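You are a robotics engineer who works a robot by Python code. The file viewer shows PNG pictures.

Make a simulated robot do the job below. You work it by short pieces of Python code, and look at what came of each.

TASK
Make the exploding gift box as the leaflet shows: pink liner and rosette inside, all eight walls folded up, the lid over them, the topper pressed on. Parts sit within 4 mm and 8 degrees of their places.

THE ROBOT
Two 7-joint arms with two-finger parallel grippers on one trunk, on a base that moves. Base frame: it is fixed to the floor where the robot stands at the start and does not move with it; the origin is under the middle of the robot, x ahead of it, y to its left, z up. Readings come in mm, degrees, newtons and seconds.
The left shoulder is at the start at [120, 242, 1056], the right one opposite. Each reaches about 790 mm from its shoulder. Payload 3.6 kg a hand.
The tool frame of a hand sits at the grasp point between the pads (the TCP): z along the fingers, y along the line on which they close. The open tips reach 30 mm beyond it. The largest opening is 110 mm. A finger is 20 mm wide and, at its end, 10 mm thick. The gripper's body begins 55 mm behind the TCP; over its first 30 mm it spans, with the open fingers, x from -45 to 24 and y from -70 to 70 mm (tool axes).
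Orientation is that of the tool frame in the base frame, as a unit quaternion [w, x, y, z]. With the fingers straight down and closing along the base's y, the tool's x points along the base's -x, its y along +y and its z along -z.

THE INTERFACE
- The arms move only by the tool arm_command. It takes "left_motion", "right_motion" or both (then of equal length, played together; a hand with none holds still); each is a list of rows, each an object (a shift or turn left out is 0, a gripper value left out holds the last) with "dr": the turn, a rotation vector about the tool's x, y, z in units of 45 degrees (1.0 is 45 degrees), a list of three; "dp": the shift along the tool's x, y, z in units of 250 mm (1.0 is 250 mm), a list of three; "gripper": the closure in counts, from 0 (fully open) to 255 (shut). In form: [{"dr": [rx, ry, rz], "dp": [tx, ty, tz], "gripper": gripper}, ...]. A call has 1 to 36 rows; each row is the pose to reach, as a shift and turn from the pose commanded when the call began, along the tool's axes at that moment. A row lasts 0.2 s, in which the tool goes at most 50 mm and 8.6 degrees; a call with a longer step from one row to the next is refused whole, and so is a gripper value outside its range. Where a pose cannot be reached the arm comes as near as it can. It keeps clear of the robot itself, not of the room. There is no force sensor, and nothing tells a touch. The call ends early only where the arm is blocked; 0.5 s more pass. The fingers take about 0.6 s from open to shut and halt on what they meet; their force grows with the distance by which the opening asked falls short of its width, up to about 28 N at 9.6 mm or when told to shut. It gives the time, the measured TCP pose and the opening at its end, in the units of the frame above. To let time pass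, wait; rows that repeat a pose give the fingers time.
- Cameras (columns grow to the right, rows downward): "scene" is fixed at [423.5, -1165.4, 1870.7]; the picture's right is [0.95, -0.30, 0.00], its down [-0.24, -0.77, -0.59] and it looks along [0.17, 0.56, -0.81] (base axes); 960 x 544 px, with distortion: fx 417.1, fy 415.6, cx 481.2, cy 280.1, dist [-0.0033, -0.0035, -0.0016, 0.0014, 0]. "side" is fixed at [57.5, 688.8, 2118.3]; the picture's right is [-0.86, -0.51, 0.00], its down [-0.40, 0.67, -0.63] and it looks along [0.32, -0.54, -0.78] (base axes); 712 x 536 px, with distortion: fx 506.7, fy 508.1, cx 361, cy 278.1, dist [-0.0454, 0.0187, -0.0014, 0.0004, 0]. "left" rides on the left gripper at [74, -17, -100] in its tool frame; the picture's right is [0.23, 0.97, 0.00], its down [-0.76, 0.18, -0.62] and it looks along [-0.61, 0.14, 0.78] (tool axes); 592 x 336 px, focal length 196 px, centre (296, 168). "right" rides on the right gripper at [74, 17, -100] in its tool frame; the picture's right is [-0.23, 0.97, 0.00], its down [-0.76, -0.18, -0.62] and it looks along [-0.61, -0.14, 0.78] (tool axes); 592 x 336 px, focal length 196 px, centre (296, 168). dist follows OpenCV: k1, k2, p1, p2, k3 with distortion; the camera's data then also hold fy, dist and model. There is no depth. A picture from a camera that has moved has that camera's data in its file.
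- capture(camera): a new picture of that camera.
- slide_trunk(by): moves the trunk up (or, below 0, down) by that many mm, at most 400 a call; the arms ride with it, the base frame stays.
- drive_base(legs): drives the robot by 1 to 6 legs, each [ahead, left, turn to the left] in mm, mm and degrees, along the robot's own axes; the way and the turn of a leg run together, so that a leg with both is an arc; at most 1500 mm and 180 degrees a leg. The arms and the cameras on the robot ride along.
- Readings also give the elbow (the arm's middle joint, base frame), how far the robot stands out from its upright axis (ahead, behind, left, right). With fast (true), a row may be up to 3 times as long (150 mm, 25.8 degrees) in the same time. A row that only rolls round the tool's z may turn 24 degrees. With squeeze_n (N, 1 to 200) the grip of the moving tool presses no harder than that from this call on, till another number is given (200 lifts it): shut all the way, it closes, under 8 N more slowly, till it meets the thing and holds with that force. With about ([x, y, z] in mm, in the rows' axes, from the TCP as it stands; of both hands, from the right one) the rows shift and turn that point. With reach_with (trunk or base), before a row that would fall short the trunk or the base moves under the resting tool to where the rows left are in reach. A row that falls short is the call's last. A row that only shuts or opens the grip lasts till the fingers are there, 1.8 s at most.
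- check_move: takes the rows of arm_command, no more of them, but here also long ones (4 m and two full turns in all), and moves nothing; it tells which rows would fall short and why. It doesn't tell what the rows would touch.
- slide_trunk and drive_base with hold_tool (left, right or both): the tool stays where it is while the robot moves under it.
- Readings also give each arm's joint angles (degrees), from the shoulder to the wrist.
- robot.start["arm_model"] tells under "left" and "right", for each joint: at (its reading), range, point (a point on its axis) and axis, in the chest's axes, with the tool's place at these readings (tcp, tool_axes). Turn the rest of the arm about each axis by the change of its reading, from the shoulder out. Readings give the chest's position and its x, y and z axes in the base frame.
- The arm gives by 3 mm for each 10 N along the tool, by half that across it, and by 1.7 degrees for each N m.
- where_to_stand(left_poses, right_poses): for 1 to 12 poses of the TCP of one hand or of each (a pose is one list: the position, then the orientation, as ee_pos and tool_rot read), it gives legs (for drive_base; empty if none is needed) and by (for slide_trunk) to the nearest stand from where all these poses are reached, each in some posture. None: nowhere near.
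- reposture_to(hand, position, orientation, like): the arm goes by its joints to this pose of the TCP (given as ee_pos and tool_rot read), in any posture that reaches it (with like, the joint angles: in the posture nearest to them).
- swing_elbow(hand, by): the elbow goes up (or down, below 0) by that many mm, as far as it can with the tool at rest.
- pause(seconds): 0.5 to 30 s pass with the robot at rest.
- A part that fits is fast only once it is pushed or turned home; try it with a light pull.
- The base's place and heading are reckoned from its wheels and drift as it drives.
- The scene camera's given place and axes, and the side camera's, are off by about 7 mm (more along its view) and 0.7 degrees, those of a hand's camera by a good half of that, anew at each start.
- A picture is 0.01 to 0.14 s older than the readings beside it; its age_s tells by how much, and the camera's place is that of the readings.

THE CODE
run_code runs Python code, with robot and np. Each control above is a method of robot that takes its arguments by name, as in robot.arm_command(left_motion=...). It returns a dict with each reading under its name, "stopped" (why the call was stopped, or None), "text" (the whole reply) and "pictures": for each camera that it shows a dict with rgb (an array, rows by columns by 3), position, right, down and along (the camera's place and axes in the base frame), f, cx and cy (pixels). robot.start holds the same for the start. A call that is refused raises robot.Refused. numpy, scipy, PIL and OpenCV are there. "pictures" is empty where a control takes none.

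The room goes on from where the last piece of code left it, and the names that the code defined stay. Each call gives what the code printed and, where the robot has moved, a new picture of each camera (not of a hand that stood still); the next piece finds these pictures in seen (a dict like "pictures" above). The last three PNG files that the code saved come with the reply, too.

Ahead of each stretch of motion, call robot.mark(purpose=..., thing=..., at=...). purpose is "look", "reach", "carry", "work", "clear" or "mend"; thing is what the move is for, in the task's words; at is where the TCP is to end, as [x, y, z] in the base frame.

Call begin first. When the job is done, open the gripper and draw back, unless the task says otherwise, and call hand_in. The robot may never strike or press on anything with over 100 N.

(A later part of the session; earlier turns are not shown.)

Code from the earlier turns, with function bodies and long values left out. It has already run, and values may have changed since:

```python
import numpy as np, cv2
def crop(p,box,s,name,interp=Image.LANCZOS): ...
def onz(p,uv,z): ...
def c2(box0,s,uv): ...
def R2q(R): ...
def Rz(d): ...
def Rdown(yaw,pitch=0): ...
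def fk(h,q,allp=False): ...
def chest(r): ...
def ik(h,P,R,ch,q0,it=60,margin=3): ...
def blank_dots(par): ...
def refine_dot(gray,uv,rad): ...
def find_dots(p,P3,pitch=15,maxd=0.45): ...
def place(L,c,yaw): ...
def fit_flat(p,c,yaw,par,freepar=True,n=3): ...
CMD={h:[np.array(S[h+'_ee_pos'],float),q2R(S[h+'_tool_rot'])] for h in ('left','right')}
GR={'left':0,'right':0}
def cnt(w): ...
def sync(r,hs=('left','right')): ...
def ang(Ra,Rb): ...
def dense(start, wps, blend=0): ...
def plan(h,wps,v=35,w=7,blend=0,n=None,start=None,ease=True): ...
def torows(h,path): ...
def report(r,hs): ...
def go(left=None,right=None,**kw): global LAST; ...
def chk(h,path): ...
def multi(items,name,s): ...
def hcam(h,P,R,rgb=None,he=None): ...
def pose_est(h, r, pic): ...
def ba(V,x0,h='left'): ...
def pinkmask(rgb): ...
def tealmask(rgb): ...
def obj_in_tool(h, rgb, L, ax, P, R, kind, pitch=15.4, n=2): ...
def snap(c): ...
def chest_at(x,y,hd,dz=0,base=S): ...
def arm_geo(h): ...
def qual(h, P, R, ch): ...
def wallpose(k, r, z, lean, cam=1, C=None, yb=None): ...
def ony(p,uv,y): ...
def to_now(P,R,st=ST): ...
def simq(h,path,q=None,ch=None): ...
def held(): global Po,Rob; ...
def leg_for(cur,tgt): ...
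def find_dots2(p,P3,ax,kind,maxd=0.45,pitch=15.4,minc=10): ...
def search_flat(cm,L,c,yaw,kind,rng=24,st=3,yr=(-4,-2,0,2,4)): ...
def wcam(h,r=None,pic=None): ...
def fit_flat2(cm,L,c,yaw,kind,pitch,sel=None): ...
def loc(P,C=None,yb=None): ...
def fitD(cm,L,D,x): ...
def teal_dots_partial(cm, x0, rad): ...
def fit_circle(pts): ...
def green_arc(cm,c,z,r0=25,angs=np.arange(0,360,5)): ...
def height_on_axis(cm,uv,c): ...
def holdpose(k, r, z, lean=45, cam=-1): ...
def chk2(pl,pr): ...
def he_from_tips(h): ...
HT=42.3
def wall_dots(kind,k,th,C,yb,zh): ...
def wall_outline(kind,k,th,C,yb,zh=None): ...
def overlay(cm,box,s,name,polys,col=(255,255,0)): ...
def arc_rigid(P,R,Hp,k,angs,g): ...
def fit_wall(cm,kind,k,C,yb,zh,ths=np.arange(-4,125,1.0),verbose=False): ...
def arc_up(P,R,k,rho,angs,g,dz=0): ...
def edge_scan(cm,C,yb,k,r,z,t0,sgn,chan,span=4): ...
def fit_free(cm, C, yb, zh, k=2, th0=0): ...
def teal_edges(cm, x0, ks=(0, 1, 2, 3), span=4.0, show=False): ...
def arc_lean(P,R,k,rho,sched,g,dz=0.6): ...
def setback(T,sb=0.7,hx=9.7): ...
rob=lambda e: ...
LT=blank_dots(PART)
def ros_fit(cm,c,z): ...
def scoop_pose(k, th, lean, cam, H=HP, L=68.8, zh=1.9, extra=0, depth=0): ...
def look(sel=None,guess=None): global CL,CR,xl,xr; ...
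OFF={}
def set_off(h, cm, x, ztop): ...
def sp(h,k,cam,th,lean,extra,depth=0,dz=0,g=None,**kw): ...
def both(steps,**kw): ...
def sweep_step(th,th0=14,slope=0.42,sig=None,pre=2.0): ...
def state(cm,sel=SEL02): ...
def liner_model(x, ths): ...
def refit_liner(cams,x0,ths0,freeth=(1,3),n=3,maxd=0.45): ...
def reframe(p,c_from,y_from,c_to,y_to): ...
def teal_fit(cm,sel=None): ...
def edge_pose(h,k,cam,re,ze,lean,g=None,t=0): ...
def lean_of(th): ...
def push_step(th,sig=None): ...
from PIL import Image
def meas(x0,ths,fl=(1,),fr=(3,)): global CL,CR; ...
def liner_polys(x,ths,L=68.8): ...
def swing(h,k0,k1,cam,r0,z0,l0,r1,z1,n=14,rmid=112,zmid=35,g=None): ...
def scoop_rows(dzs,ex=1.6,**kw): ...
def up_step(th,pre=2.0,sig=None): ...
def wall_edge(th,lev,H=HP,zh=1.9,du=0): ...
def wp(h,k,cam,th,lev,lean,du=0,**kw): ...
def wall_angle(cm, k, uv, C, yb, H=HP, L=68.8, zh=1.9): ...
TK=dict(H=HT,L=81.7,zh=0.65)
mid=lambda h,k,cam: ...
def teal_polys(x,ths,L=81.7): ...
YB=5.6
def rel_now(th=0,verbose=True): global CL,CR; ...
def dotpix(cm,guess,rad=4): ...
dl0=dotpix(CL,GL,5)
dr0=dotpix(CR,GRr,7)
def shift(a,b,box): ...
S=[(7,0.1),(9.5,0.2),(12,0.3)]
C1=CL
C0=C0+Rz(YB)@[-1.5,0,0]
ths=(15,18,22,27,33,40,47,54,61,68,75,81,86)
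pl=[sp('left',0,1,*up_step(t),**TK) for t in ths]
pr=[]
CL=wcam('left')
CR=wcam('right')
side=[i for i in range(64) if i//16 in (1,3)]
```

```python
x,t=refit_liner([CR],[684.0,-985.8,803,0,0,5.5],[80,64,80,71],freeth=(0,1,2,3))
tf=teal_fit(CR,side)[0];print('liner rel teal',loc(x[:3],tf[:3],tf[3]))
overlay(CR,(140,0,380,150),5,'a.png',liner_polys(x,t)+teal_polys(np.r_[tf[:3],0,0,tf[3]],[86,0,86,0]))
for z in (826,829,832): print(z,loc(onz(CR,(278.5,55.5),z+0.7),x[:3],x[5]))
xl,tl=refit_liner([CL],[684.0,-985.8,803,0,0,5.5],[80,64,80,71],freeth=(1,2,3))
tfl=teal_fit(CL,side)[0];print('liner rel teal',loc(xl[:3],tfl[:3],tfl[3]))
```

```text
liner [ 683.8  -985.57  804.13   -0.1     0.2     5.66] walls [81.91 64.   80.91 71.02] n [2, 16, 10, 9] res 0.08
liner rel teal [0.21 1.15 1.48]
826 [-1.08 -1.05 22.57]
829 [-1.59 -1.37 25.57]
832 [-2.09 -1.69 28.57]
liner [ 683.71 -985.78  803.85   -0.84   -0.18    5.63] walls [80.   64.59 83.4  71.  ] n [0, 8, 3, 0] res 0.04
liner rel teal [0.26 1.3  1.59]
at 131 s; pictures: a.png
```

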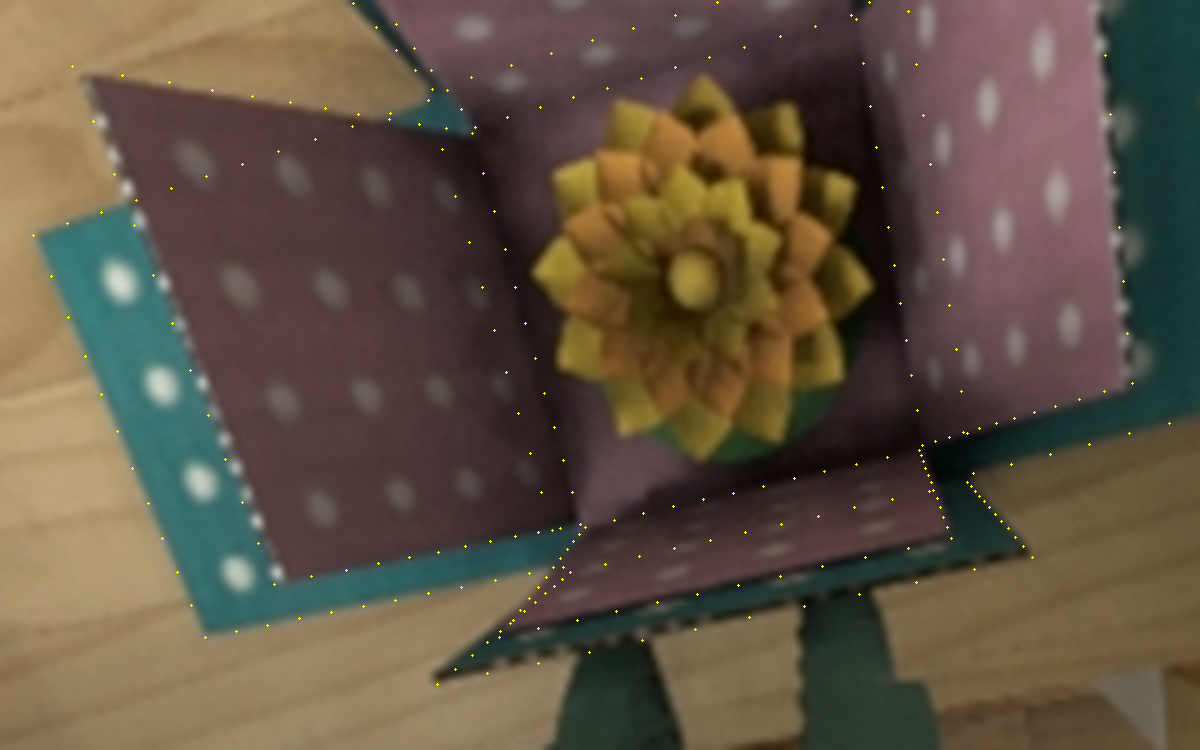

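```python
TH=dict(H=HT,zh=0.65)
C0=np.array([683.6,-986.9,800.])
S=[(91,66,22),(96,65,26),(101,64,30),(105,63,33),(108,62.5,35),(109.5,62,36)]
pl=[wp('left',0,1,*s,**TH) for s in S];pr=[wp('right',2,-1,*s,**TH) for s in S]
print(chk2(pl,pr))
robot.mark(purpose='work',thing='teal walls',at=[float(v) for v in pl[-1][0]])
r=go(left=pl,right=pr)
def meas2(pth,tth,side=side,fr=(1,3)):
    global CL,CR
    CL=wcam('left');CR=wcam('right')
    for cm in (CL,CR): print('tip',loc(cm['tcp']+30*cm['R'][:,2]))
    tl=teal_fit(CL,side);tr=teal_fit(CR,side);print(tl,tr);tf=(tr or tl)[0];ps=[]
    try:
        x,t=refit_liner([CR],[C0[0],C0[1]+1,803,0,0,5.5],pth,freeth=fr);print('liner rel teal',loc(x[:3],tf[:3],tf[3]));ps=liner_polys(x,t)
    except Exception as e: print(e);x=None
    overlay(CR,(140,0,400,170),4.5 if False else 4,'a.png',ps+teal_polys(np.r_[tf[:3],0,0,tf[3]],tth))
    tf2=(tl or tr)[0];overlay(CL,(140,50,440,220),4,'b.png',teal_polys(np.r_[tf2[:3],0,0,tf2[3]],tth))
    return x,tf
x,tf=meas2([104,64,104,71],[109.5,0,109.5,0])
```

```text
every row is in reach
left t 132.7 pos [ 731.2 -983.   878.7] err [ 0.18 -0.75  1.84] rot err [-0.15  0.03 -0.13] w 19.4 q [96.0, 12.5, -76.5, 66.5, 152.8, -119.0, -48.3]
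right t 132.7 pos [ 636.9 -991.7  878.5] err [ 0.69  0.15 -0.36] rot err [-0.06 -0.04  0.16] w 19.8 q [104.8, 35.4, -94.0, 136.2, -154.2, 88.0, 45.4]
tip [29.72 -0.79 54.3 ]
tip [-30.34  -0.36  54.4 ]
(array([ 683.67, -986.65,  802.31,    5.35]), 25, 0.071) (array([ 683.5 , -986.95,  801.23,    5.67]), 10, 0.085)
liner [ 683.87 -985.65  802.27   -0.58   -0.02    5.39] walls [104.    64.11 104.    70.48] n [1, 9, 0, 9] res 0.09
liner rel teal [0.5  1.26 1.04]
at 133 s; pictures: scene, right, left, side, a.png, b.png
```

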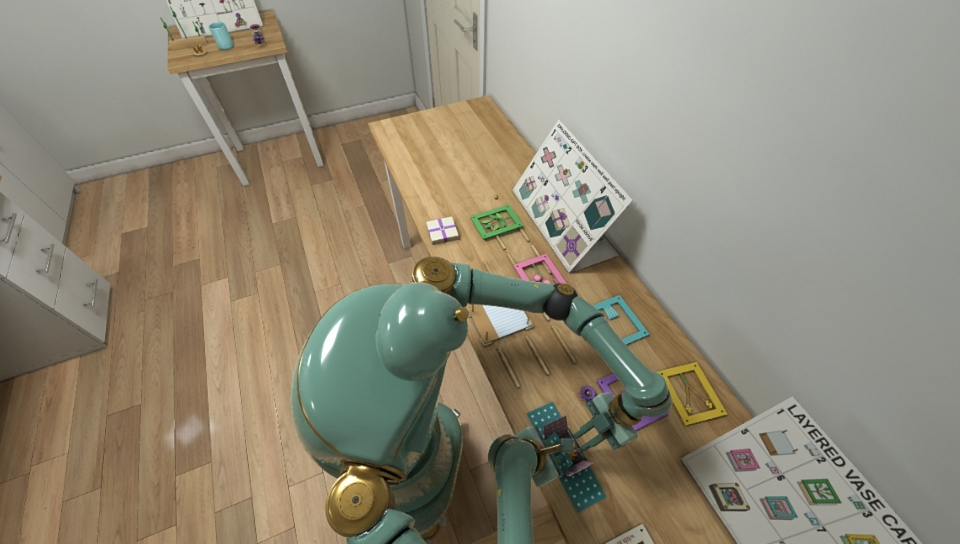

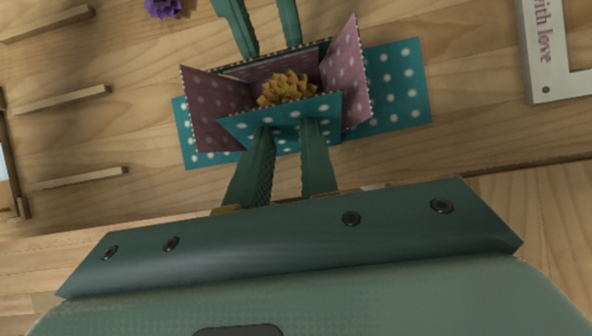

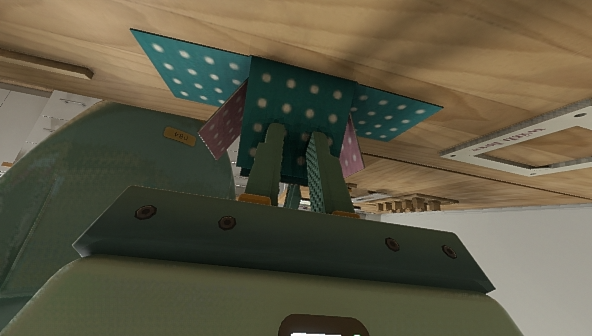

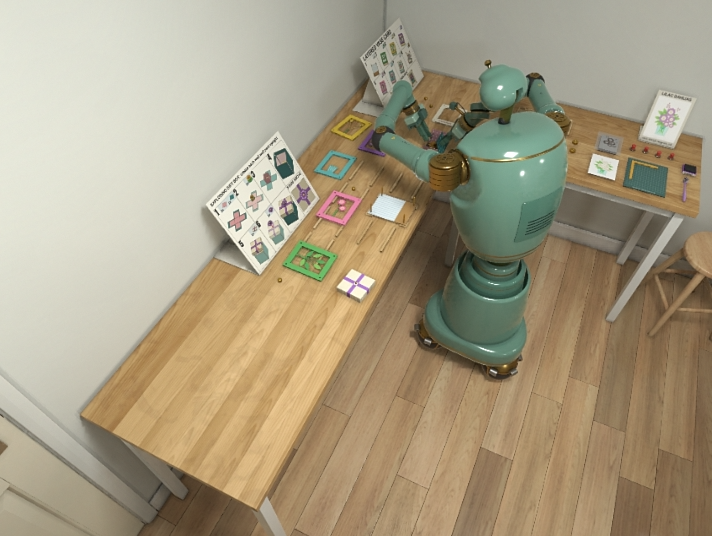

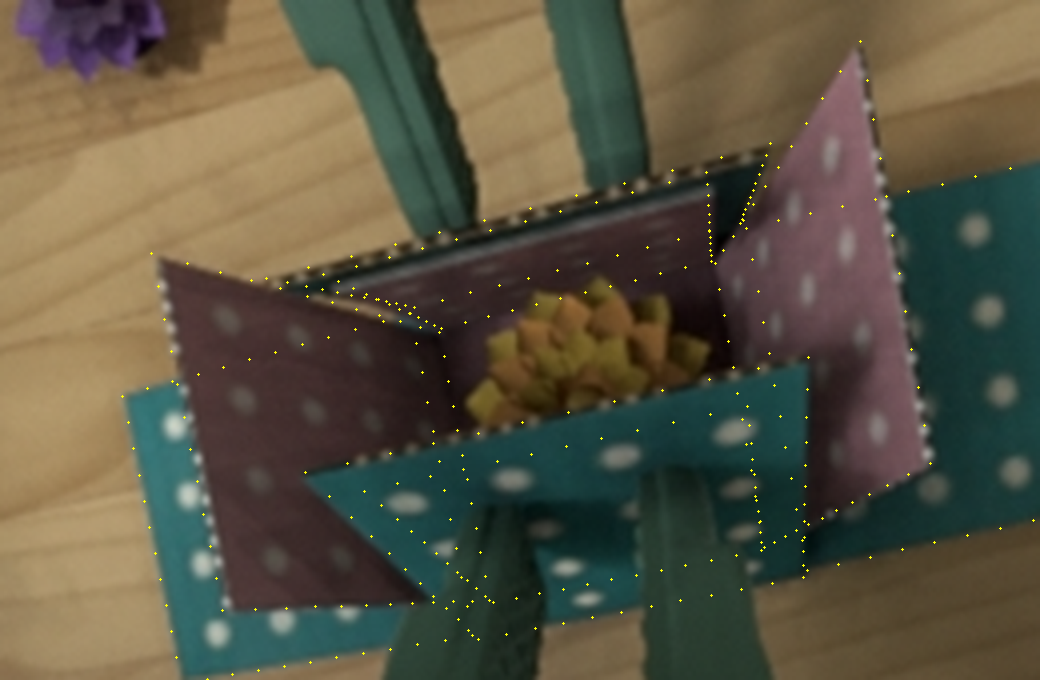

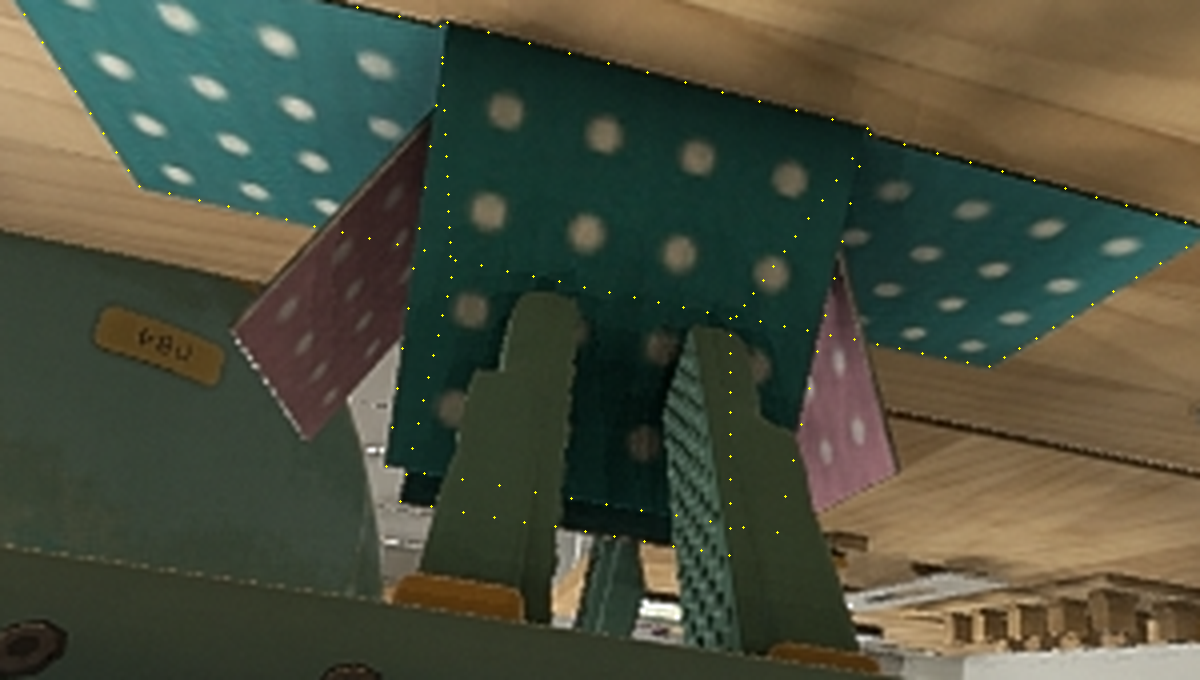

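```python
S=[(105,62,34),(96,62,31),(86,62,28),(76,62,26),(68,62,25)]
pl=[wp('left',0,1,*s,**TH) for s in S];pr=[wp('right',2,-1,*s,**TH) for s in S]
print(chk2(pl,pr))
robot.mark(purpose='work',thing='teal walls',at=[float(v) for v in pl[-1][0]])
r=go(left=pl,right=pr)
x,tf=meas2([76,64,70,71],[75,0,75,0],fr=(1,2,3))
```

```text
every row is in reach
left t 134.1 pos [ 771.9 -978.5  880.3] err [ 1.17 -0.14  0.3 ] rot err [0.06 0.21 0.02] w 19.4 q [99.3, 12.7, -77.7, 64.7, 146.1, -121.1, -49.2]
right t 134.1 pos [ 597.2 -994.4  882.5] err [0.7  1.34 0.5 ] rot err [-0.19  0.12 -0.  ] w 19.8 q [108.3, 36.2, -92.4, 138.3, -141.5, 94.1, 41.1]
tip [75.2  -0.06 54.02]
tip [-74.56  -0.54  56.39]
(array([ 684.49, -987.3 ,  801.55,    5.52]), 22, 0.035) (array([ 684.33, -987.28,  802.04,    5.77]), 7, 0.06)
liner [ 684.45 -986.14  803.94   -0.48    0.12    5.61] walls [76.   64.48 64.52 70.78] n [0, 14, 3, 6] res 0.09
liner rel teal [0.23 1.12 1.9 ]
at 134 s; pictures: scene, right, left, side, a.png, b.png
```

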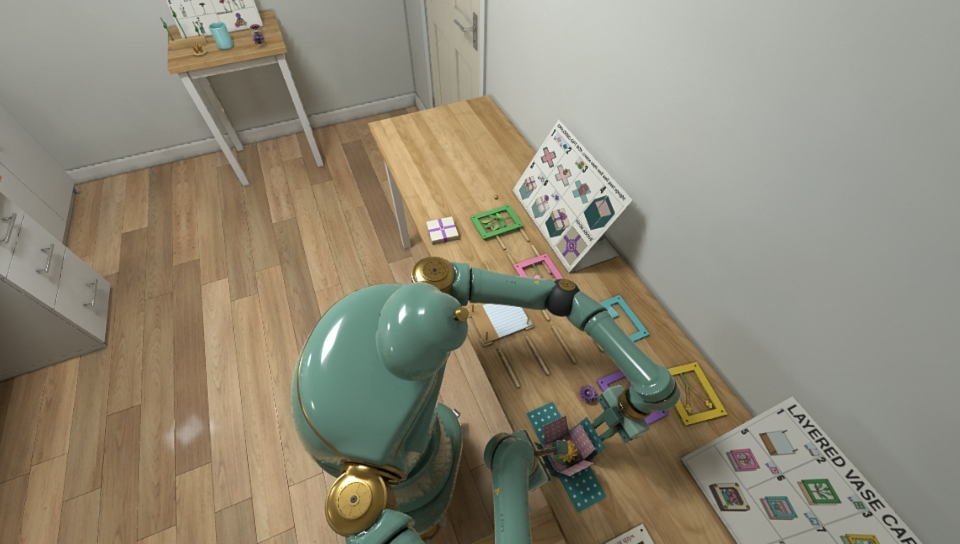

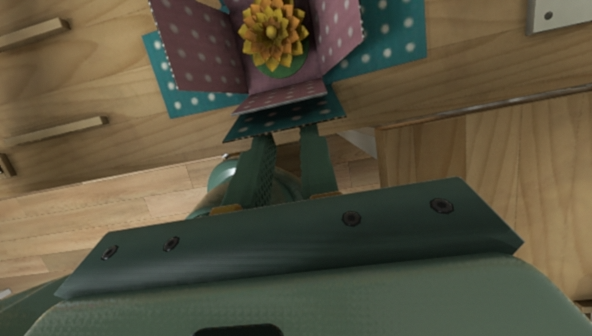

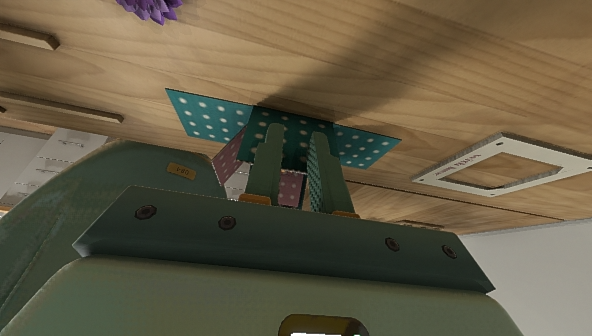

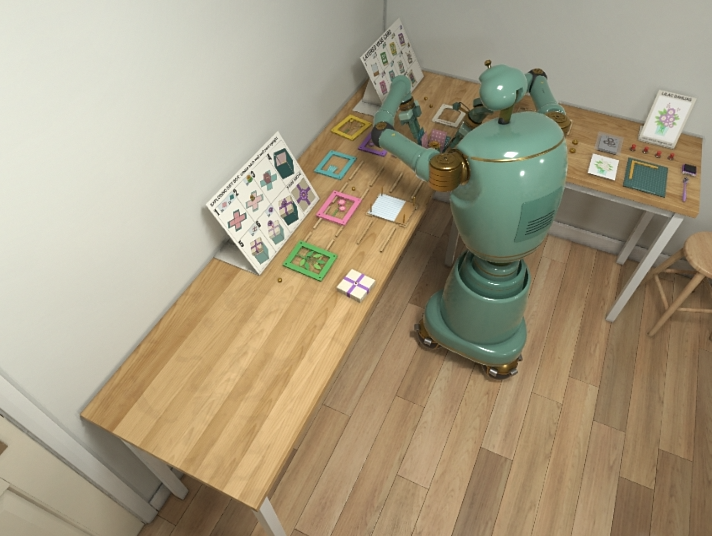

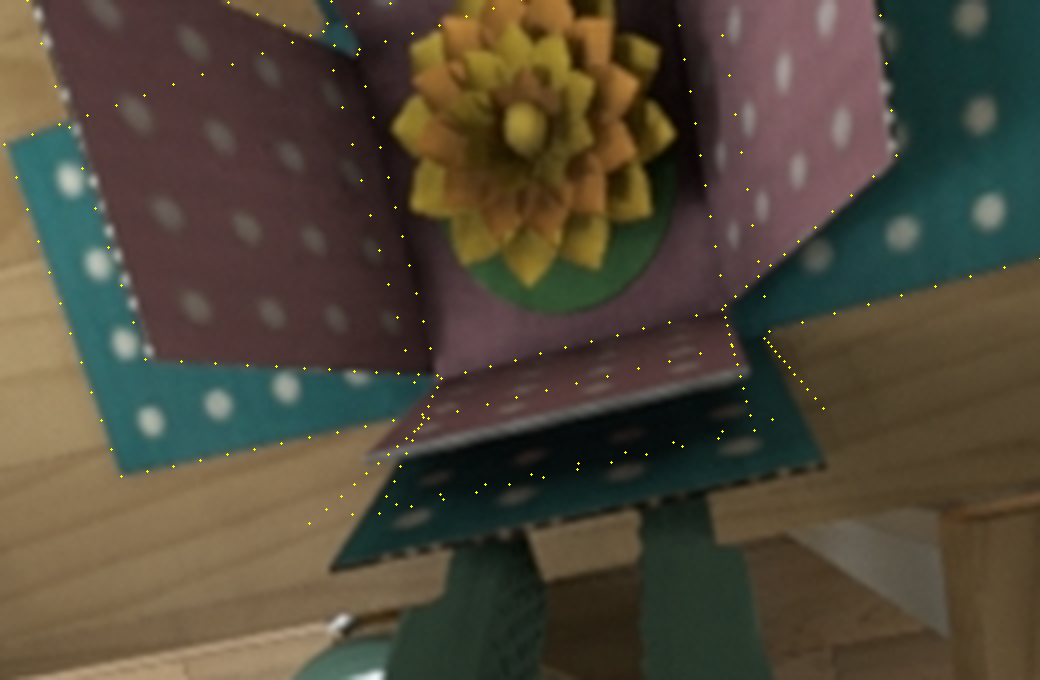

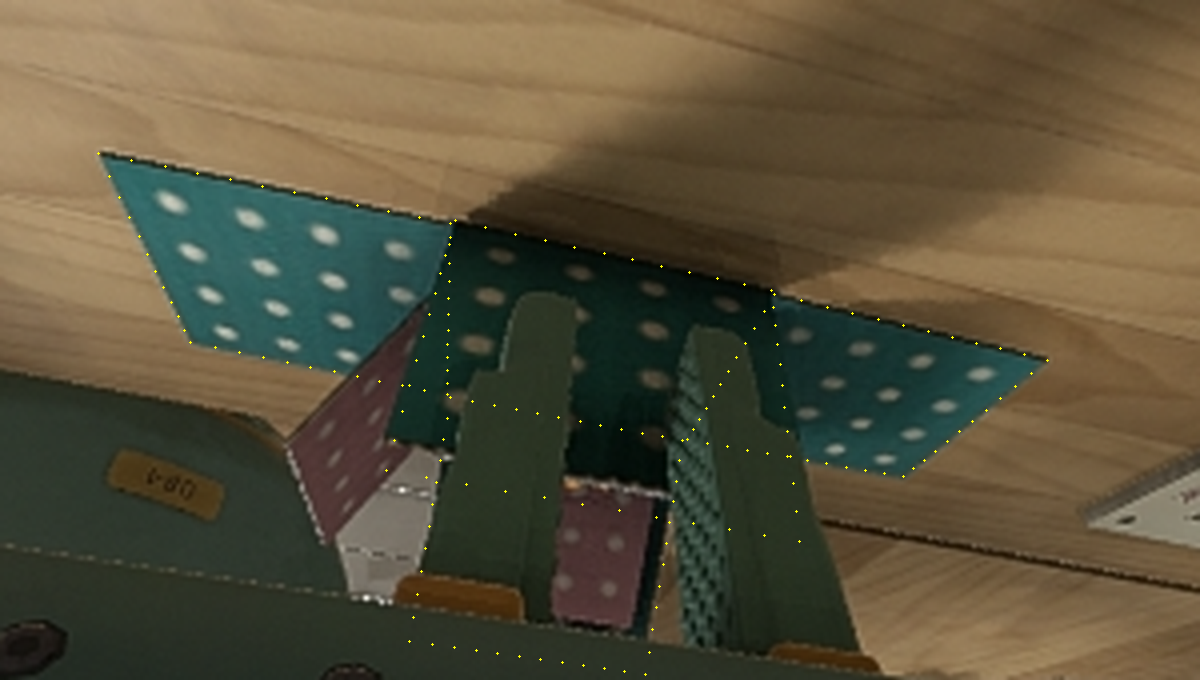

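```python
Ct=np.r_[tf[:2],tf[2]-1.25]
print('teal2',wall_angle(CR,2,c2((140,0),4,(333,570)),Ct,tf[3],H=HT,L=81.7,zh=0.65),wall_angle(CR,2,c2((140,0),4,(825,465)),Ct,tf[3],H=HT,L=81.7,zh=0.65))
Cp=np.r_[x[:2],tf[2]-1.25]
print('pink2',wall_angle(CR,2,c2((140,0),4,(368,457)),Cp,tf[3]),wall_angle(CR,2,c2((140,0),4,(748,374)),Cp,tf[3]))
tl=teal_fit(CL,side)[0];Ctl=np.r_[tl[:2],tl[2]-1.25]
print('teal0',wall_angle(CL,0,c2((140,50),4,(386,442)),Ctl,tl[3],H=HT,L=81.7,zh=0.65),wall_angle(CL,0,c2((140,50),4,(620,486)),Ctl,tl[3],H=HT,L=81.7,zh=0.65))
```

```text
teal2 [(69.4, -38.4), (-66.5, -112.5)] [(69.3, 38.2), (-66.4, 62.0)]
pink2 [(72.7, -30.6), (-84.6, -84.3)] [(72.0, 31.6), (-83.1, 42.8)]
teal0 [(70.0, 38.7), (162.6, 56.7)] [(70.4, -2.2), (161.8, -19.2)]
at 134 s; pictures: none, as the robot has not moved
```

```python
C0=np.array([684.2,-987.1,800.]);YB=5.6
def swing2(h,k0,k1,cam,r0,z0,l0,r1,z1,off1,n=15):
    out=[];s=np.cumsum(np.r_[0.5,np.ones(n-2),0.5]);s/=s[-1]
    for t in s:
        k=k0+(k1-k0)*np.interp(t,[0,0.1,0.93,1],[0,0.01,0.985,1])
        r=np.interp(t,[0,0.25,0.7,1],[r0,118,126,r1]);z=np.interp(t,[0,0.3,0.65,1],[z0,48,38,z1]);l=np.interp(t,[0,0.9,1],[l0,0,0])
        P,R=wallpose(k,r,z,-l,cam);out.append((P+OFF[h]*(1-t)+off1*t,R,GR[h]))
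    return out
offL=np.array([-0.5,0,-0.8]);offR=np.array([0,0,0.5])
pl=swing2('left',0,1,1,75,54.5,25,137,5,offL);pr=swing2('right',2,3,-1,75,54.5,25,137.5,5,offR)
print(chk2(pl,pr))
robot.mark(purpose='reach',thing='teal walls',at=[float(v) for v in pl[-1][0]])
r=go(left=pl,right=pr)
OFF['left']=offL;OFF['right']=offR;HANDS=[('left',1,1),('right',3,-1)]
def rel_now():
    global CL,CR
    CL=wcam('left');CR=wcam('right');out={}
    for h,cm,k in (('left',CL,1),('right',CR,3)):
        tip=cm['tcp']+30*cm['R'][:,2]
        try:
            f=fit_flat2(cm,LT,np.r_[C0[:2],801.25],YB,'teal',18.6,sel=side);out[h]=f
            print(h,f,'rel',loc(tip,f[0][:3],f[0][3]))
        except Exception as e: print(h,e)
        e=teal_edges(cm,[C0[0],C0[1],801.25,YB],ks=(k,));print('  edges',e,loc(tip,e[0][:3],e[0][3]) if e else None,'tip',loc(tip),'cmd',loc(CMD[h][0]+30*CMD[h][1][:,2]))
rel_now()
sc_=snap('scene');crop(sc_,(505,390,645,520),7,'a.png');
```

```text
every row is in reach
left t 137.6 pos [ 672.2 -851.2  836.5] err [ 1.87 -0.45  2.3 ] rot err [ 0.    0.   -0.01] w 19.4 q [112.2, 30.9, -102.4, 124.2, 117.4, -95.0, 66.8]
right t 137.6 pos [  697.9 -1123.2   833.3] err [ 0.28  0.74 -2.2 ] rot err [ 0.01 -0.16  0.15] w 19.8 q [115.2, 26.9, -108.7, 89.0, -108.1, 90.0, -92.2]
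left (array([ 683.84, -986.42,  802.28,    5.19]), 3, 0.036) rel [  0.62 135.65   4.27]
  edges (array([ 684.76, -987.24,  801.25,    5.62]), 9, np.float64(0.0), 0.03) [  0.8  136.55   5.3 ] tip [  1.29 136.36   6.55] cmd [ -0.5  137.05   4.2 ]
right (array([ 683.86, -987.44,  800.64,    5.81]), 10, 0.113) rel [   0.29 -137.29    3.57]
  edges (array([ 684.37, -987.14,  801.25,    5.61]), 29, np.float64(-0.34), 0.07) [   0.22 -137.54    2.96] tip [   0.41 -137.6     4.21] cmd [  -0.  -137.5    5.5]
at 138 s; pictures: scene, right, left, side, a.png
```

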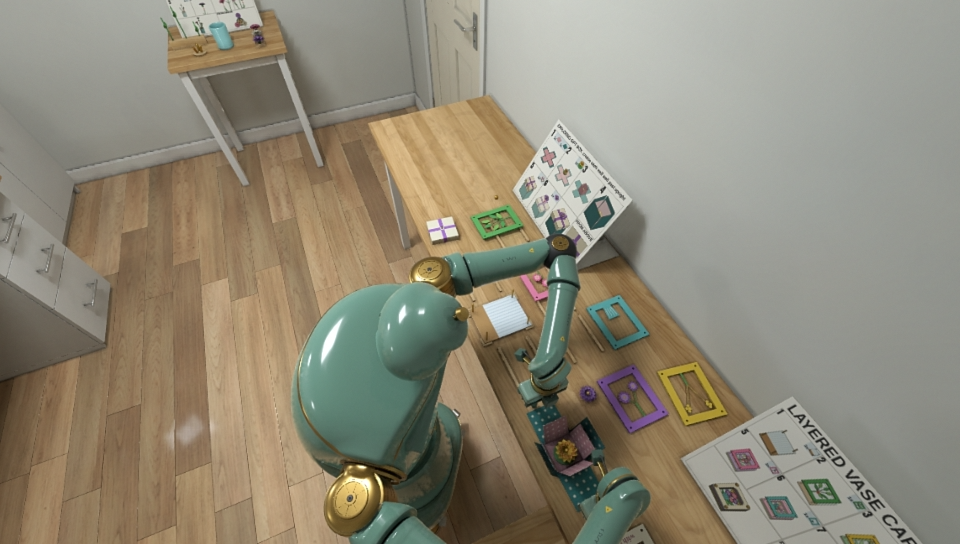

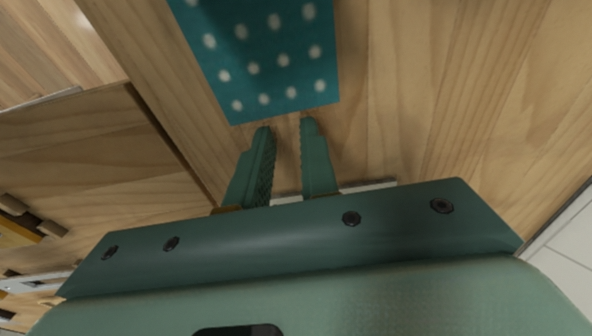

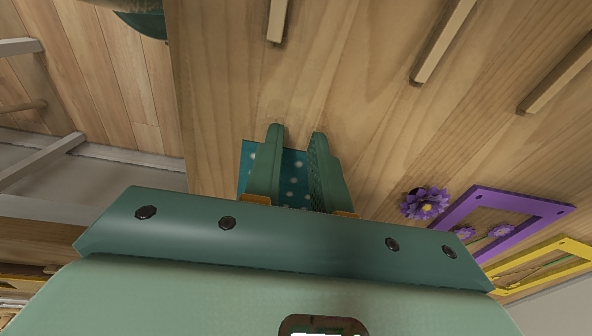

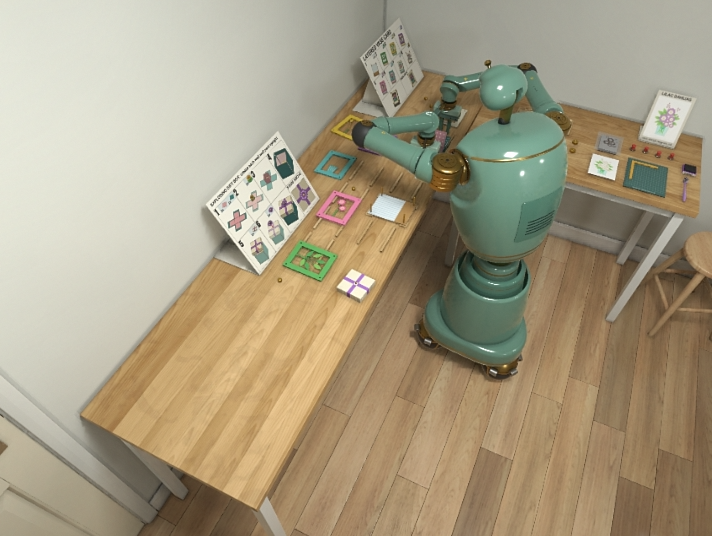

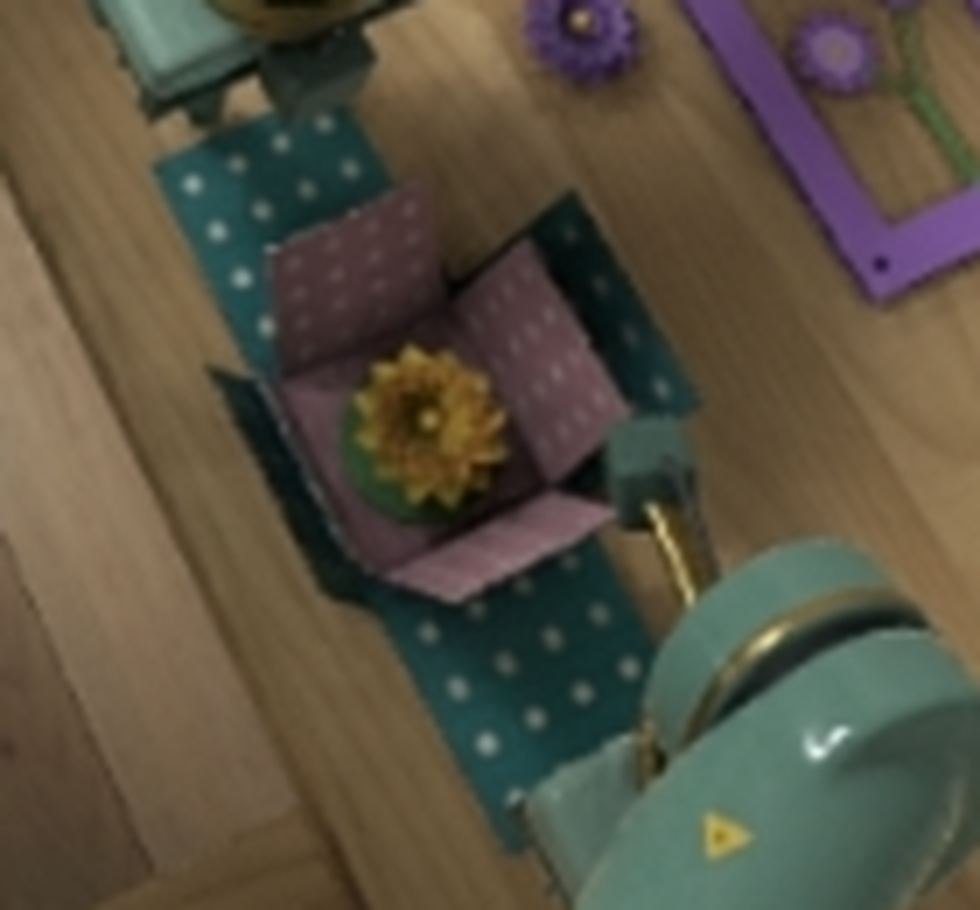

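```python
OFF['left']=np.array([-1.2,0,-1.8]);OFF['right']=np.array([-0.3,0,0.9])
pl=[sp('left',1,1,*s,**TK) for s in [(0,0,-3.0,0,0.5),(0,0,-2.5,0,-1.0),(0,0,-1.5,0,-1.0),(0,0,1.2,0,-0.9),(0,0,1.2,0,-0.7)]]
pr=[sp('right',3,-1,*s,**TK) for s in [(0,0,-3.5,0,0.5),(0,0,-3.5,0,-1.0),(0,0,-3.0,0,-1.0),(0,0,-2.5,0,-0.9),(0,0,-2.3,0,-0.8)]]
robot.mark(purpose='reach',thing='teal walls',at=[float(v) for v in pl[-1][0]])
r=go(left=pl,right=pr)
rel_now();ZL=CL;ZR=CR
crop(CL,(235,110,355,220),9,'a.png');crop(CR,(210,70,350,160),8,'b.png');
```

```text
left t 139.0 pos [ 671.7 -855.   829.9] err [1.63 0.23 2.35] rot err [ 0.08  0.08 -0.09] w 19.4 q [111.4, 30.0, -102.7, 123.2, 116.6, -94.7, 66.7]
right t 139.0 pos [  697.8 -1122.2   830.2] err [0.63 0.25 0.05] rot err [ 0.08 -0.08  0.15] w 20.1 q [114.7, 26.6, -108.9, 89.0, -108.4, 89.5, -91.7]
left (array([ 684.6 , -990.29,  799.63,    5.01]), 2, 0.005) rel [ -1.7  135.15   0.24]
  edges None None tip [ -0.22 131.95  -0.12] cmd [ -1.19 132.62  -2.45]
right (array([ 684.42, -988.79,  801.39,    5.67]), 11, 0.101) rel [   0.24 -134.13   -0.93]
  edges (array([ 684.66, -988.62,  801.25,    5.58]), 29, np.float64(-0.13), 0.08) [   0.2  -134.27   -0.79] tip [   0.46 -135.83    0.46] cmd [  -0.3  -135.97    0.15]
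at 139 s; pictures: scene, right, left, side, a.png, b.png
```

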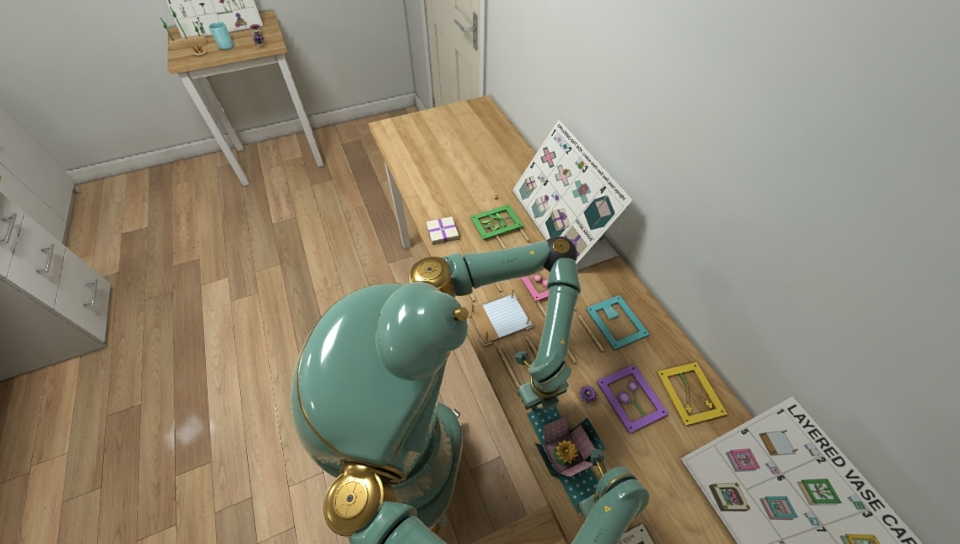

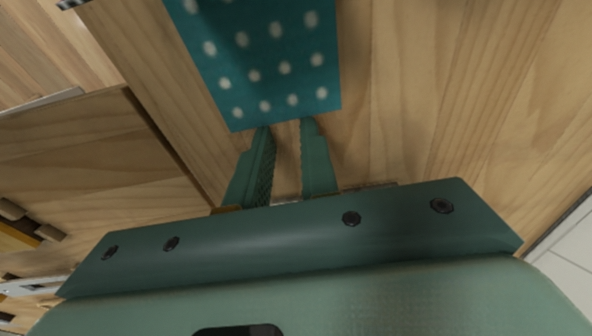

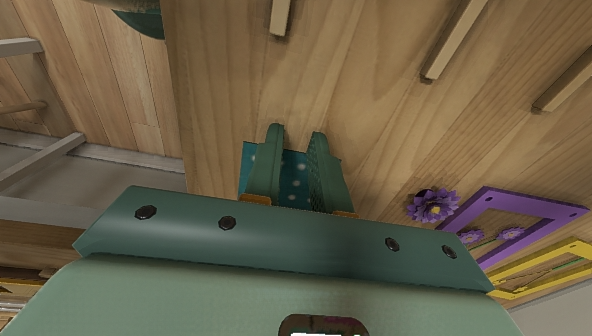

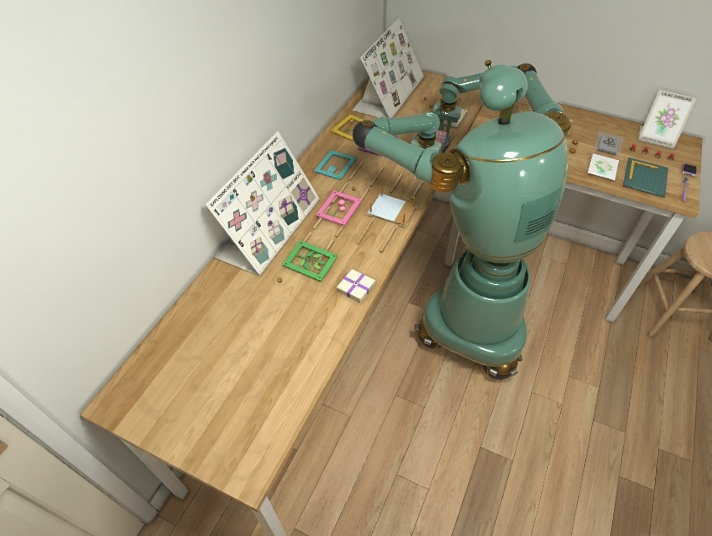

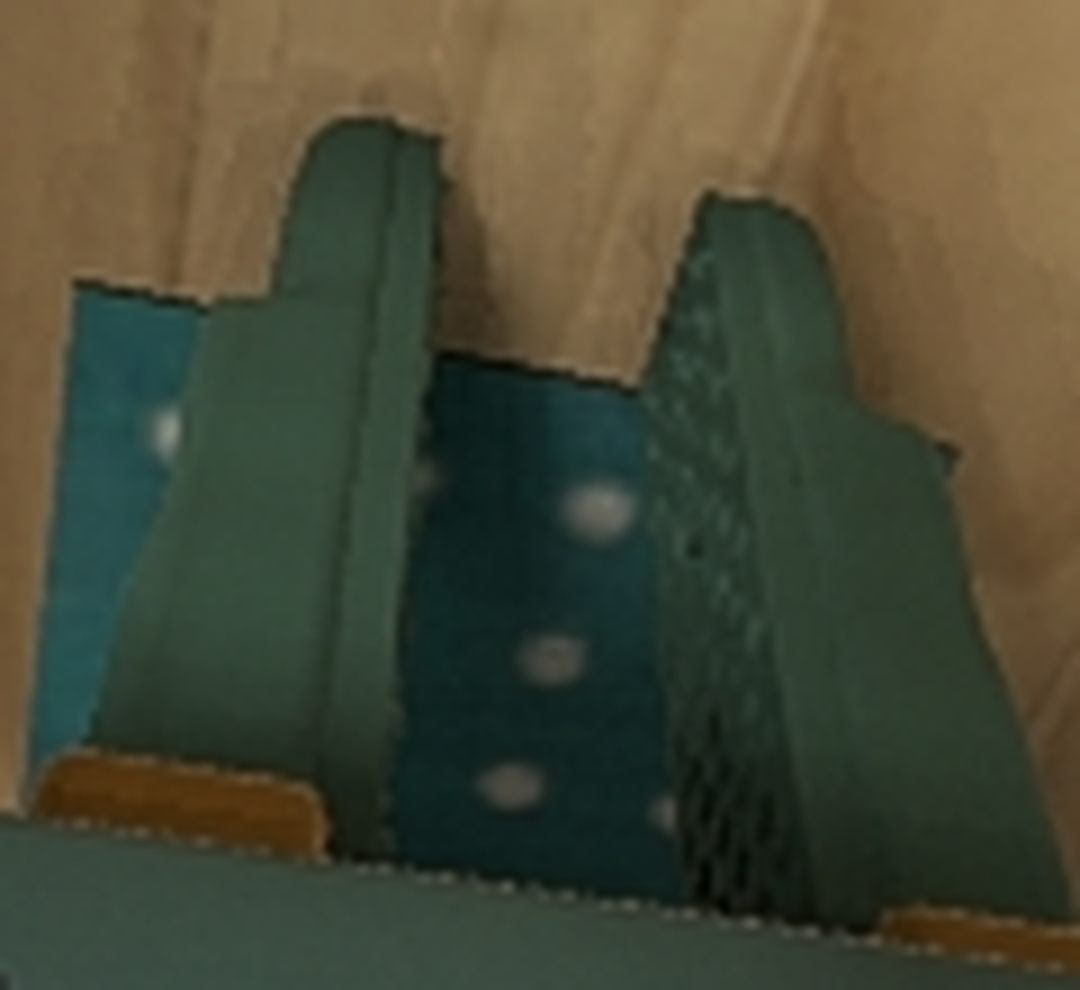

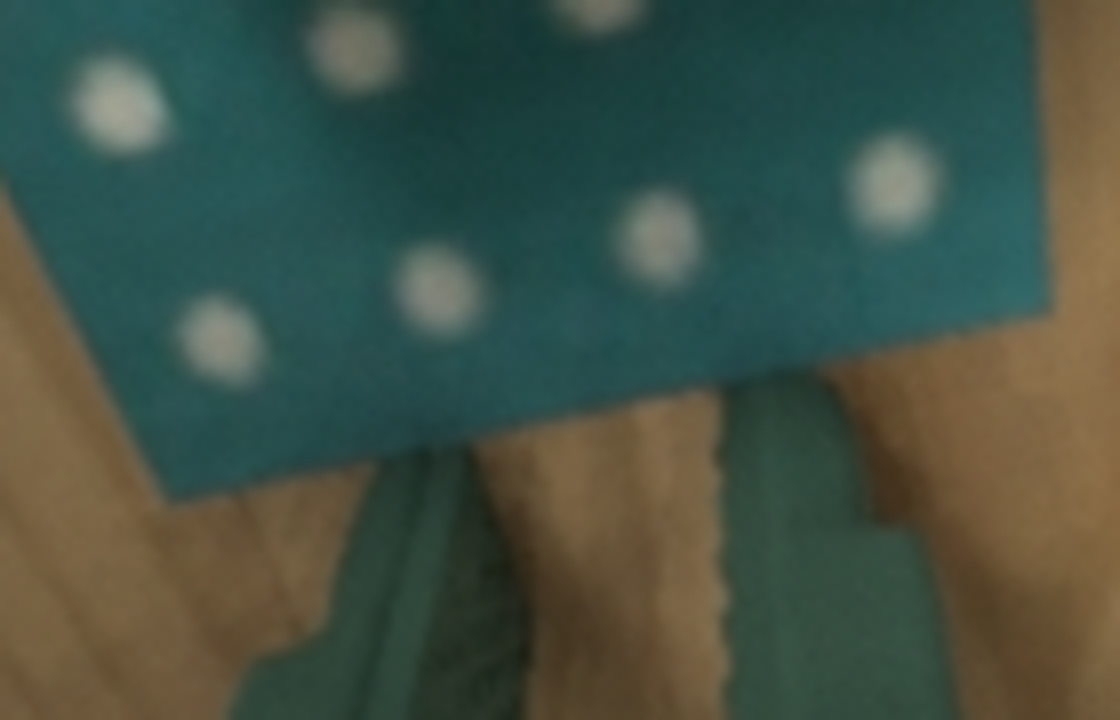

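```python
pr=[sp('right',3,-1,*s,**TK) for s in [(0,0,-2.2,0,-1.7),(0,0,-0.8,0,-1.6),(0,0,0.0,0,-1.4)]]
robot.mark(purpose='work',thing='teal walls',at=[float(v) for v in pr[-1][0]])
r=go(right=pr)
rel_now()
print('left bg',shift(ZL,CL,(260,0,300,50)),shift(ZL,CL,(400,180,470,228)))
g=[c2((210,70),8,p) for p in [(222,340),(440,290),(660,240),(895,185)]];d0=dotpix(ZR,g,7);print(dotpix(CR,d0+[0,1],7)-d0)
crop(CR,(210,70,350,160),8,'b.png');
```

```text
right t 139.9 pos [  697.3 -1120.6   829.9] err [ 0.35 -0.44  0.35] rot err [-0.15 -0.17 -0.01] w 19.8 q [114.7, 26.6, -108.9, 89.3, -108.7, 89.5, -91.2]
left (array([ 684.36, -990.22,  799.66,    4.91]), 2, 0.005) rel [ -1.75 135.06   0.22]
  edges (array([ 685.08, -987.01,  801.25,    5.6 ]), 7, np.float64(0.0), 0.01) [ -1.15 131.96  -1.38] tip [ -0.26 131.96  -0.13] cmd [ -1.19 132.62  -2.45]
right (array([ 683.83, -988.59,  801.28,    5.65]), 11, 0.103) rel [  -0.03 -133.64   -0.88]
  edges (array([ 684.12, -988.42,  801.25,    5.52]), 30, np.float64(-0.18), 0.06) [  -0.04 -133.78   -0.85] tip [  -0.43 -135.08    0.4 ] cmd [  -0.3  -133.67   -0.45]
left bg (array([0.01, 0.09], dtype=float32), 0.997) (array([-0.05,  0.05], dtype=float32), 0.998)
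[[0.64 0.68]
 [0.6  0.68]
 [0.54 0.66]
 [0.53 0.65]]
at 140 s; pictures: scene, side, b.png
```

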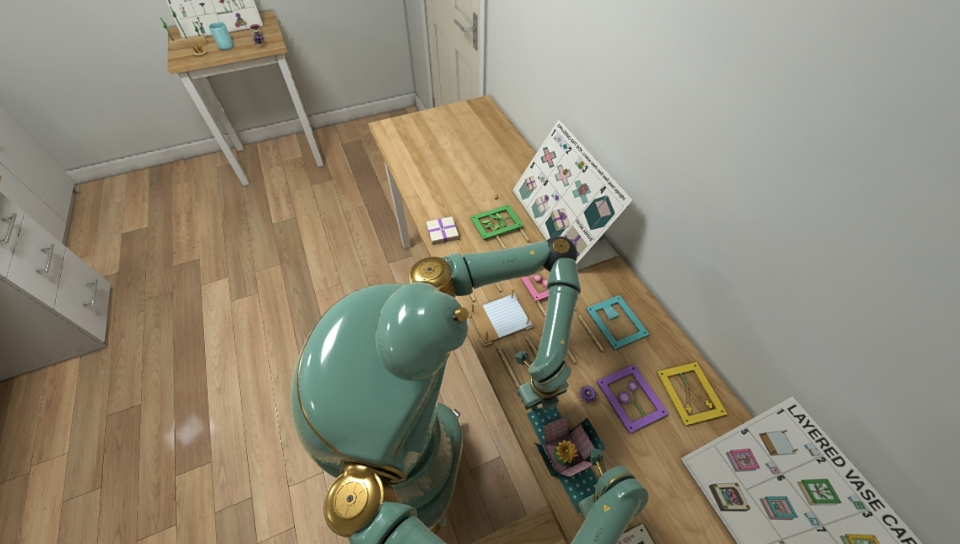

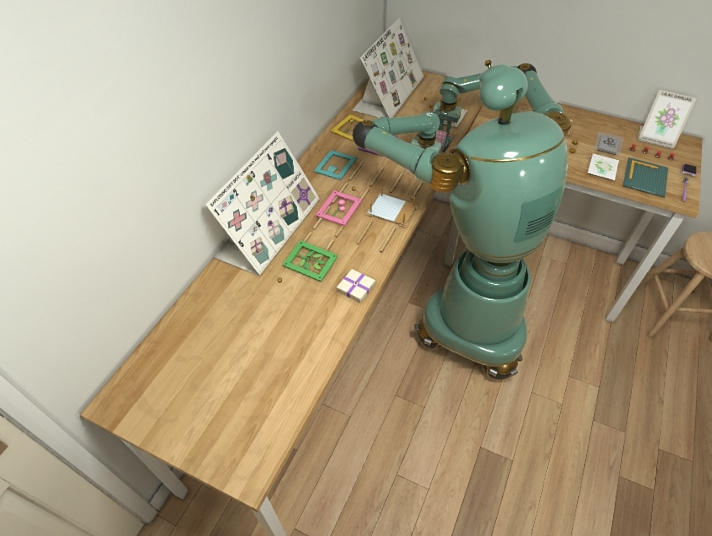

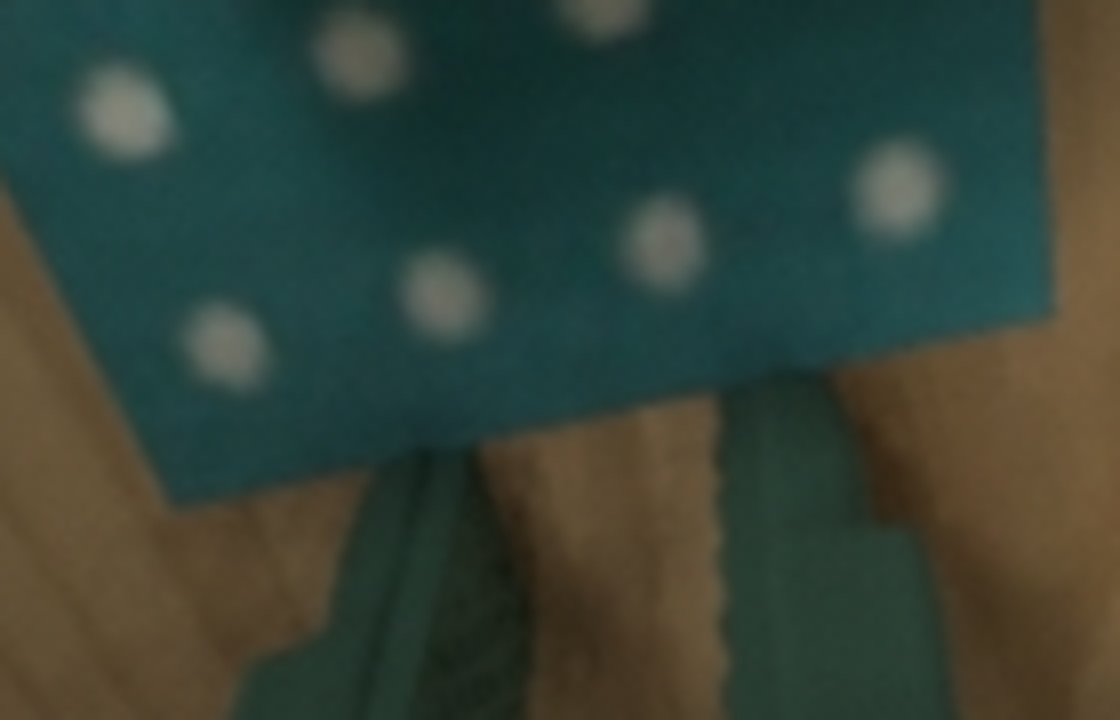

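```python
S=[(0,0.0,0.0),(1.5,0,0),(3,0.05,0),(4.5,0.1,0),(7,0.2,0)]
pl=[sp('left',1,1,t,0,1.2+e,0,dz,**TK) for t,e,dz in S];pr=[sp('right',3,-1,t,0,0.0+e,0,dz-0.3,**TK) for t,e,dz in S]
robot.mark(purpose='work',thing='teal walls',at=[float(v) for v in pl[-1][0]])
r=go(left=pl,right=pr)
CL=wcam('left');CR=wcam('right')
for cm in (CL,CR): print(loc(cm['tcp']+30*cm['R'][:,2]))
crop(CL,(235,110,355,220),9,'a.png');crop(CR,(210,70,350,160),8,'b.png');
```

```text
left t 141.4 pos [ 670.4 -855.8  838.6] err [0.26 0.15 0.56] rot err [ 0.16  0.01 -0.17] w 19.4 q [112.8, 29.9, -102.4, 123.3, 118.5, -95.2, 66.8]
right t 141.4 pos [  699.  -1120.4   840.5] err [ 2.12 -0.97 -0.09] rot err [-0.15 -0.17  0.08] w 19.7 q [115.9, 26.5, -108.6, 89.4, -108.1, 90.6, -91.6]
[ -0.52 132.17   8.66]
[   1.11 -133.9    10.86]
at 141 s; pictures: scene, right, left, side, a.png, b.png
```

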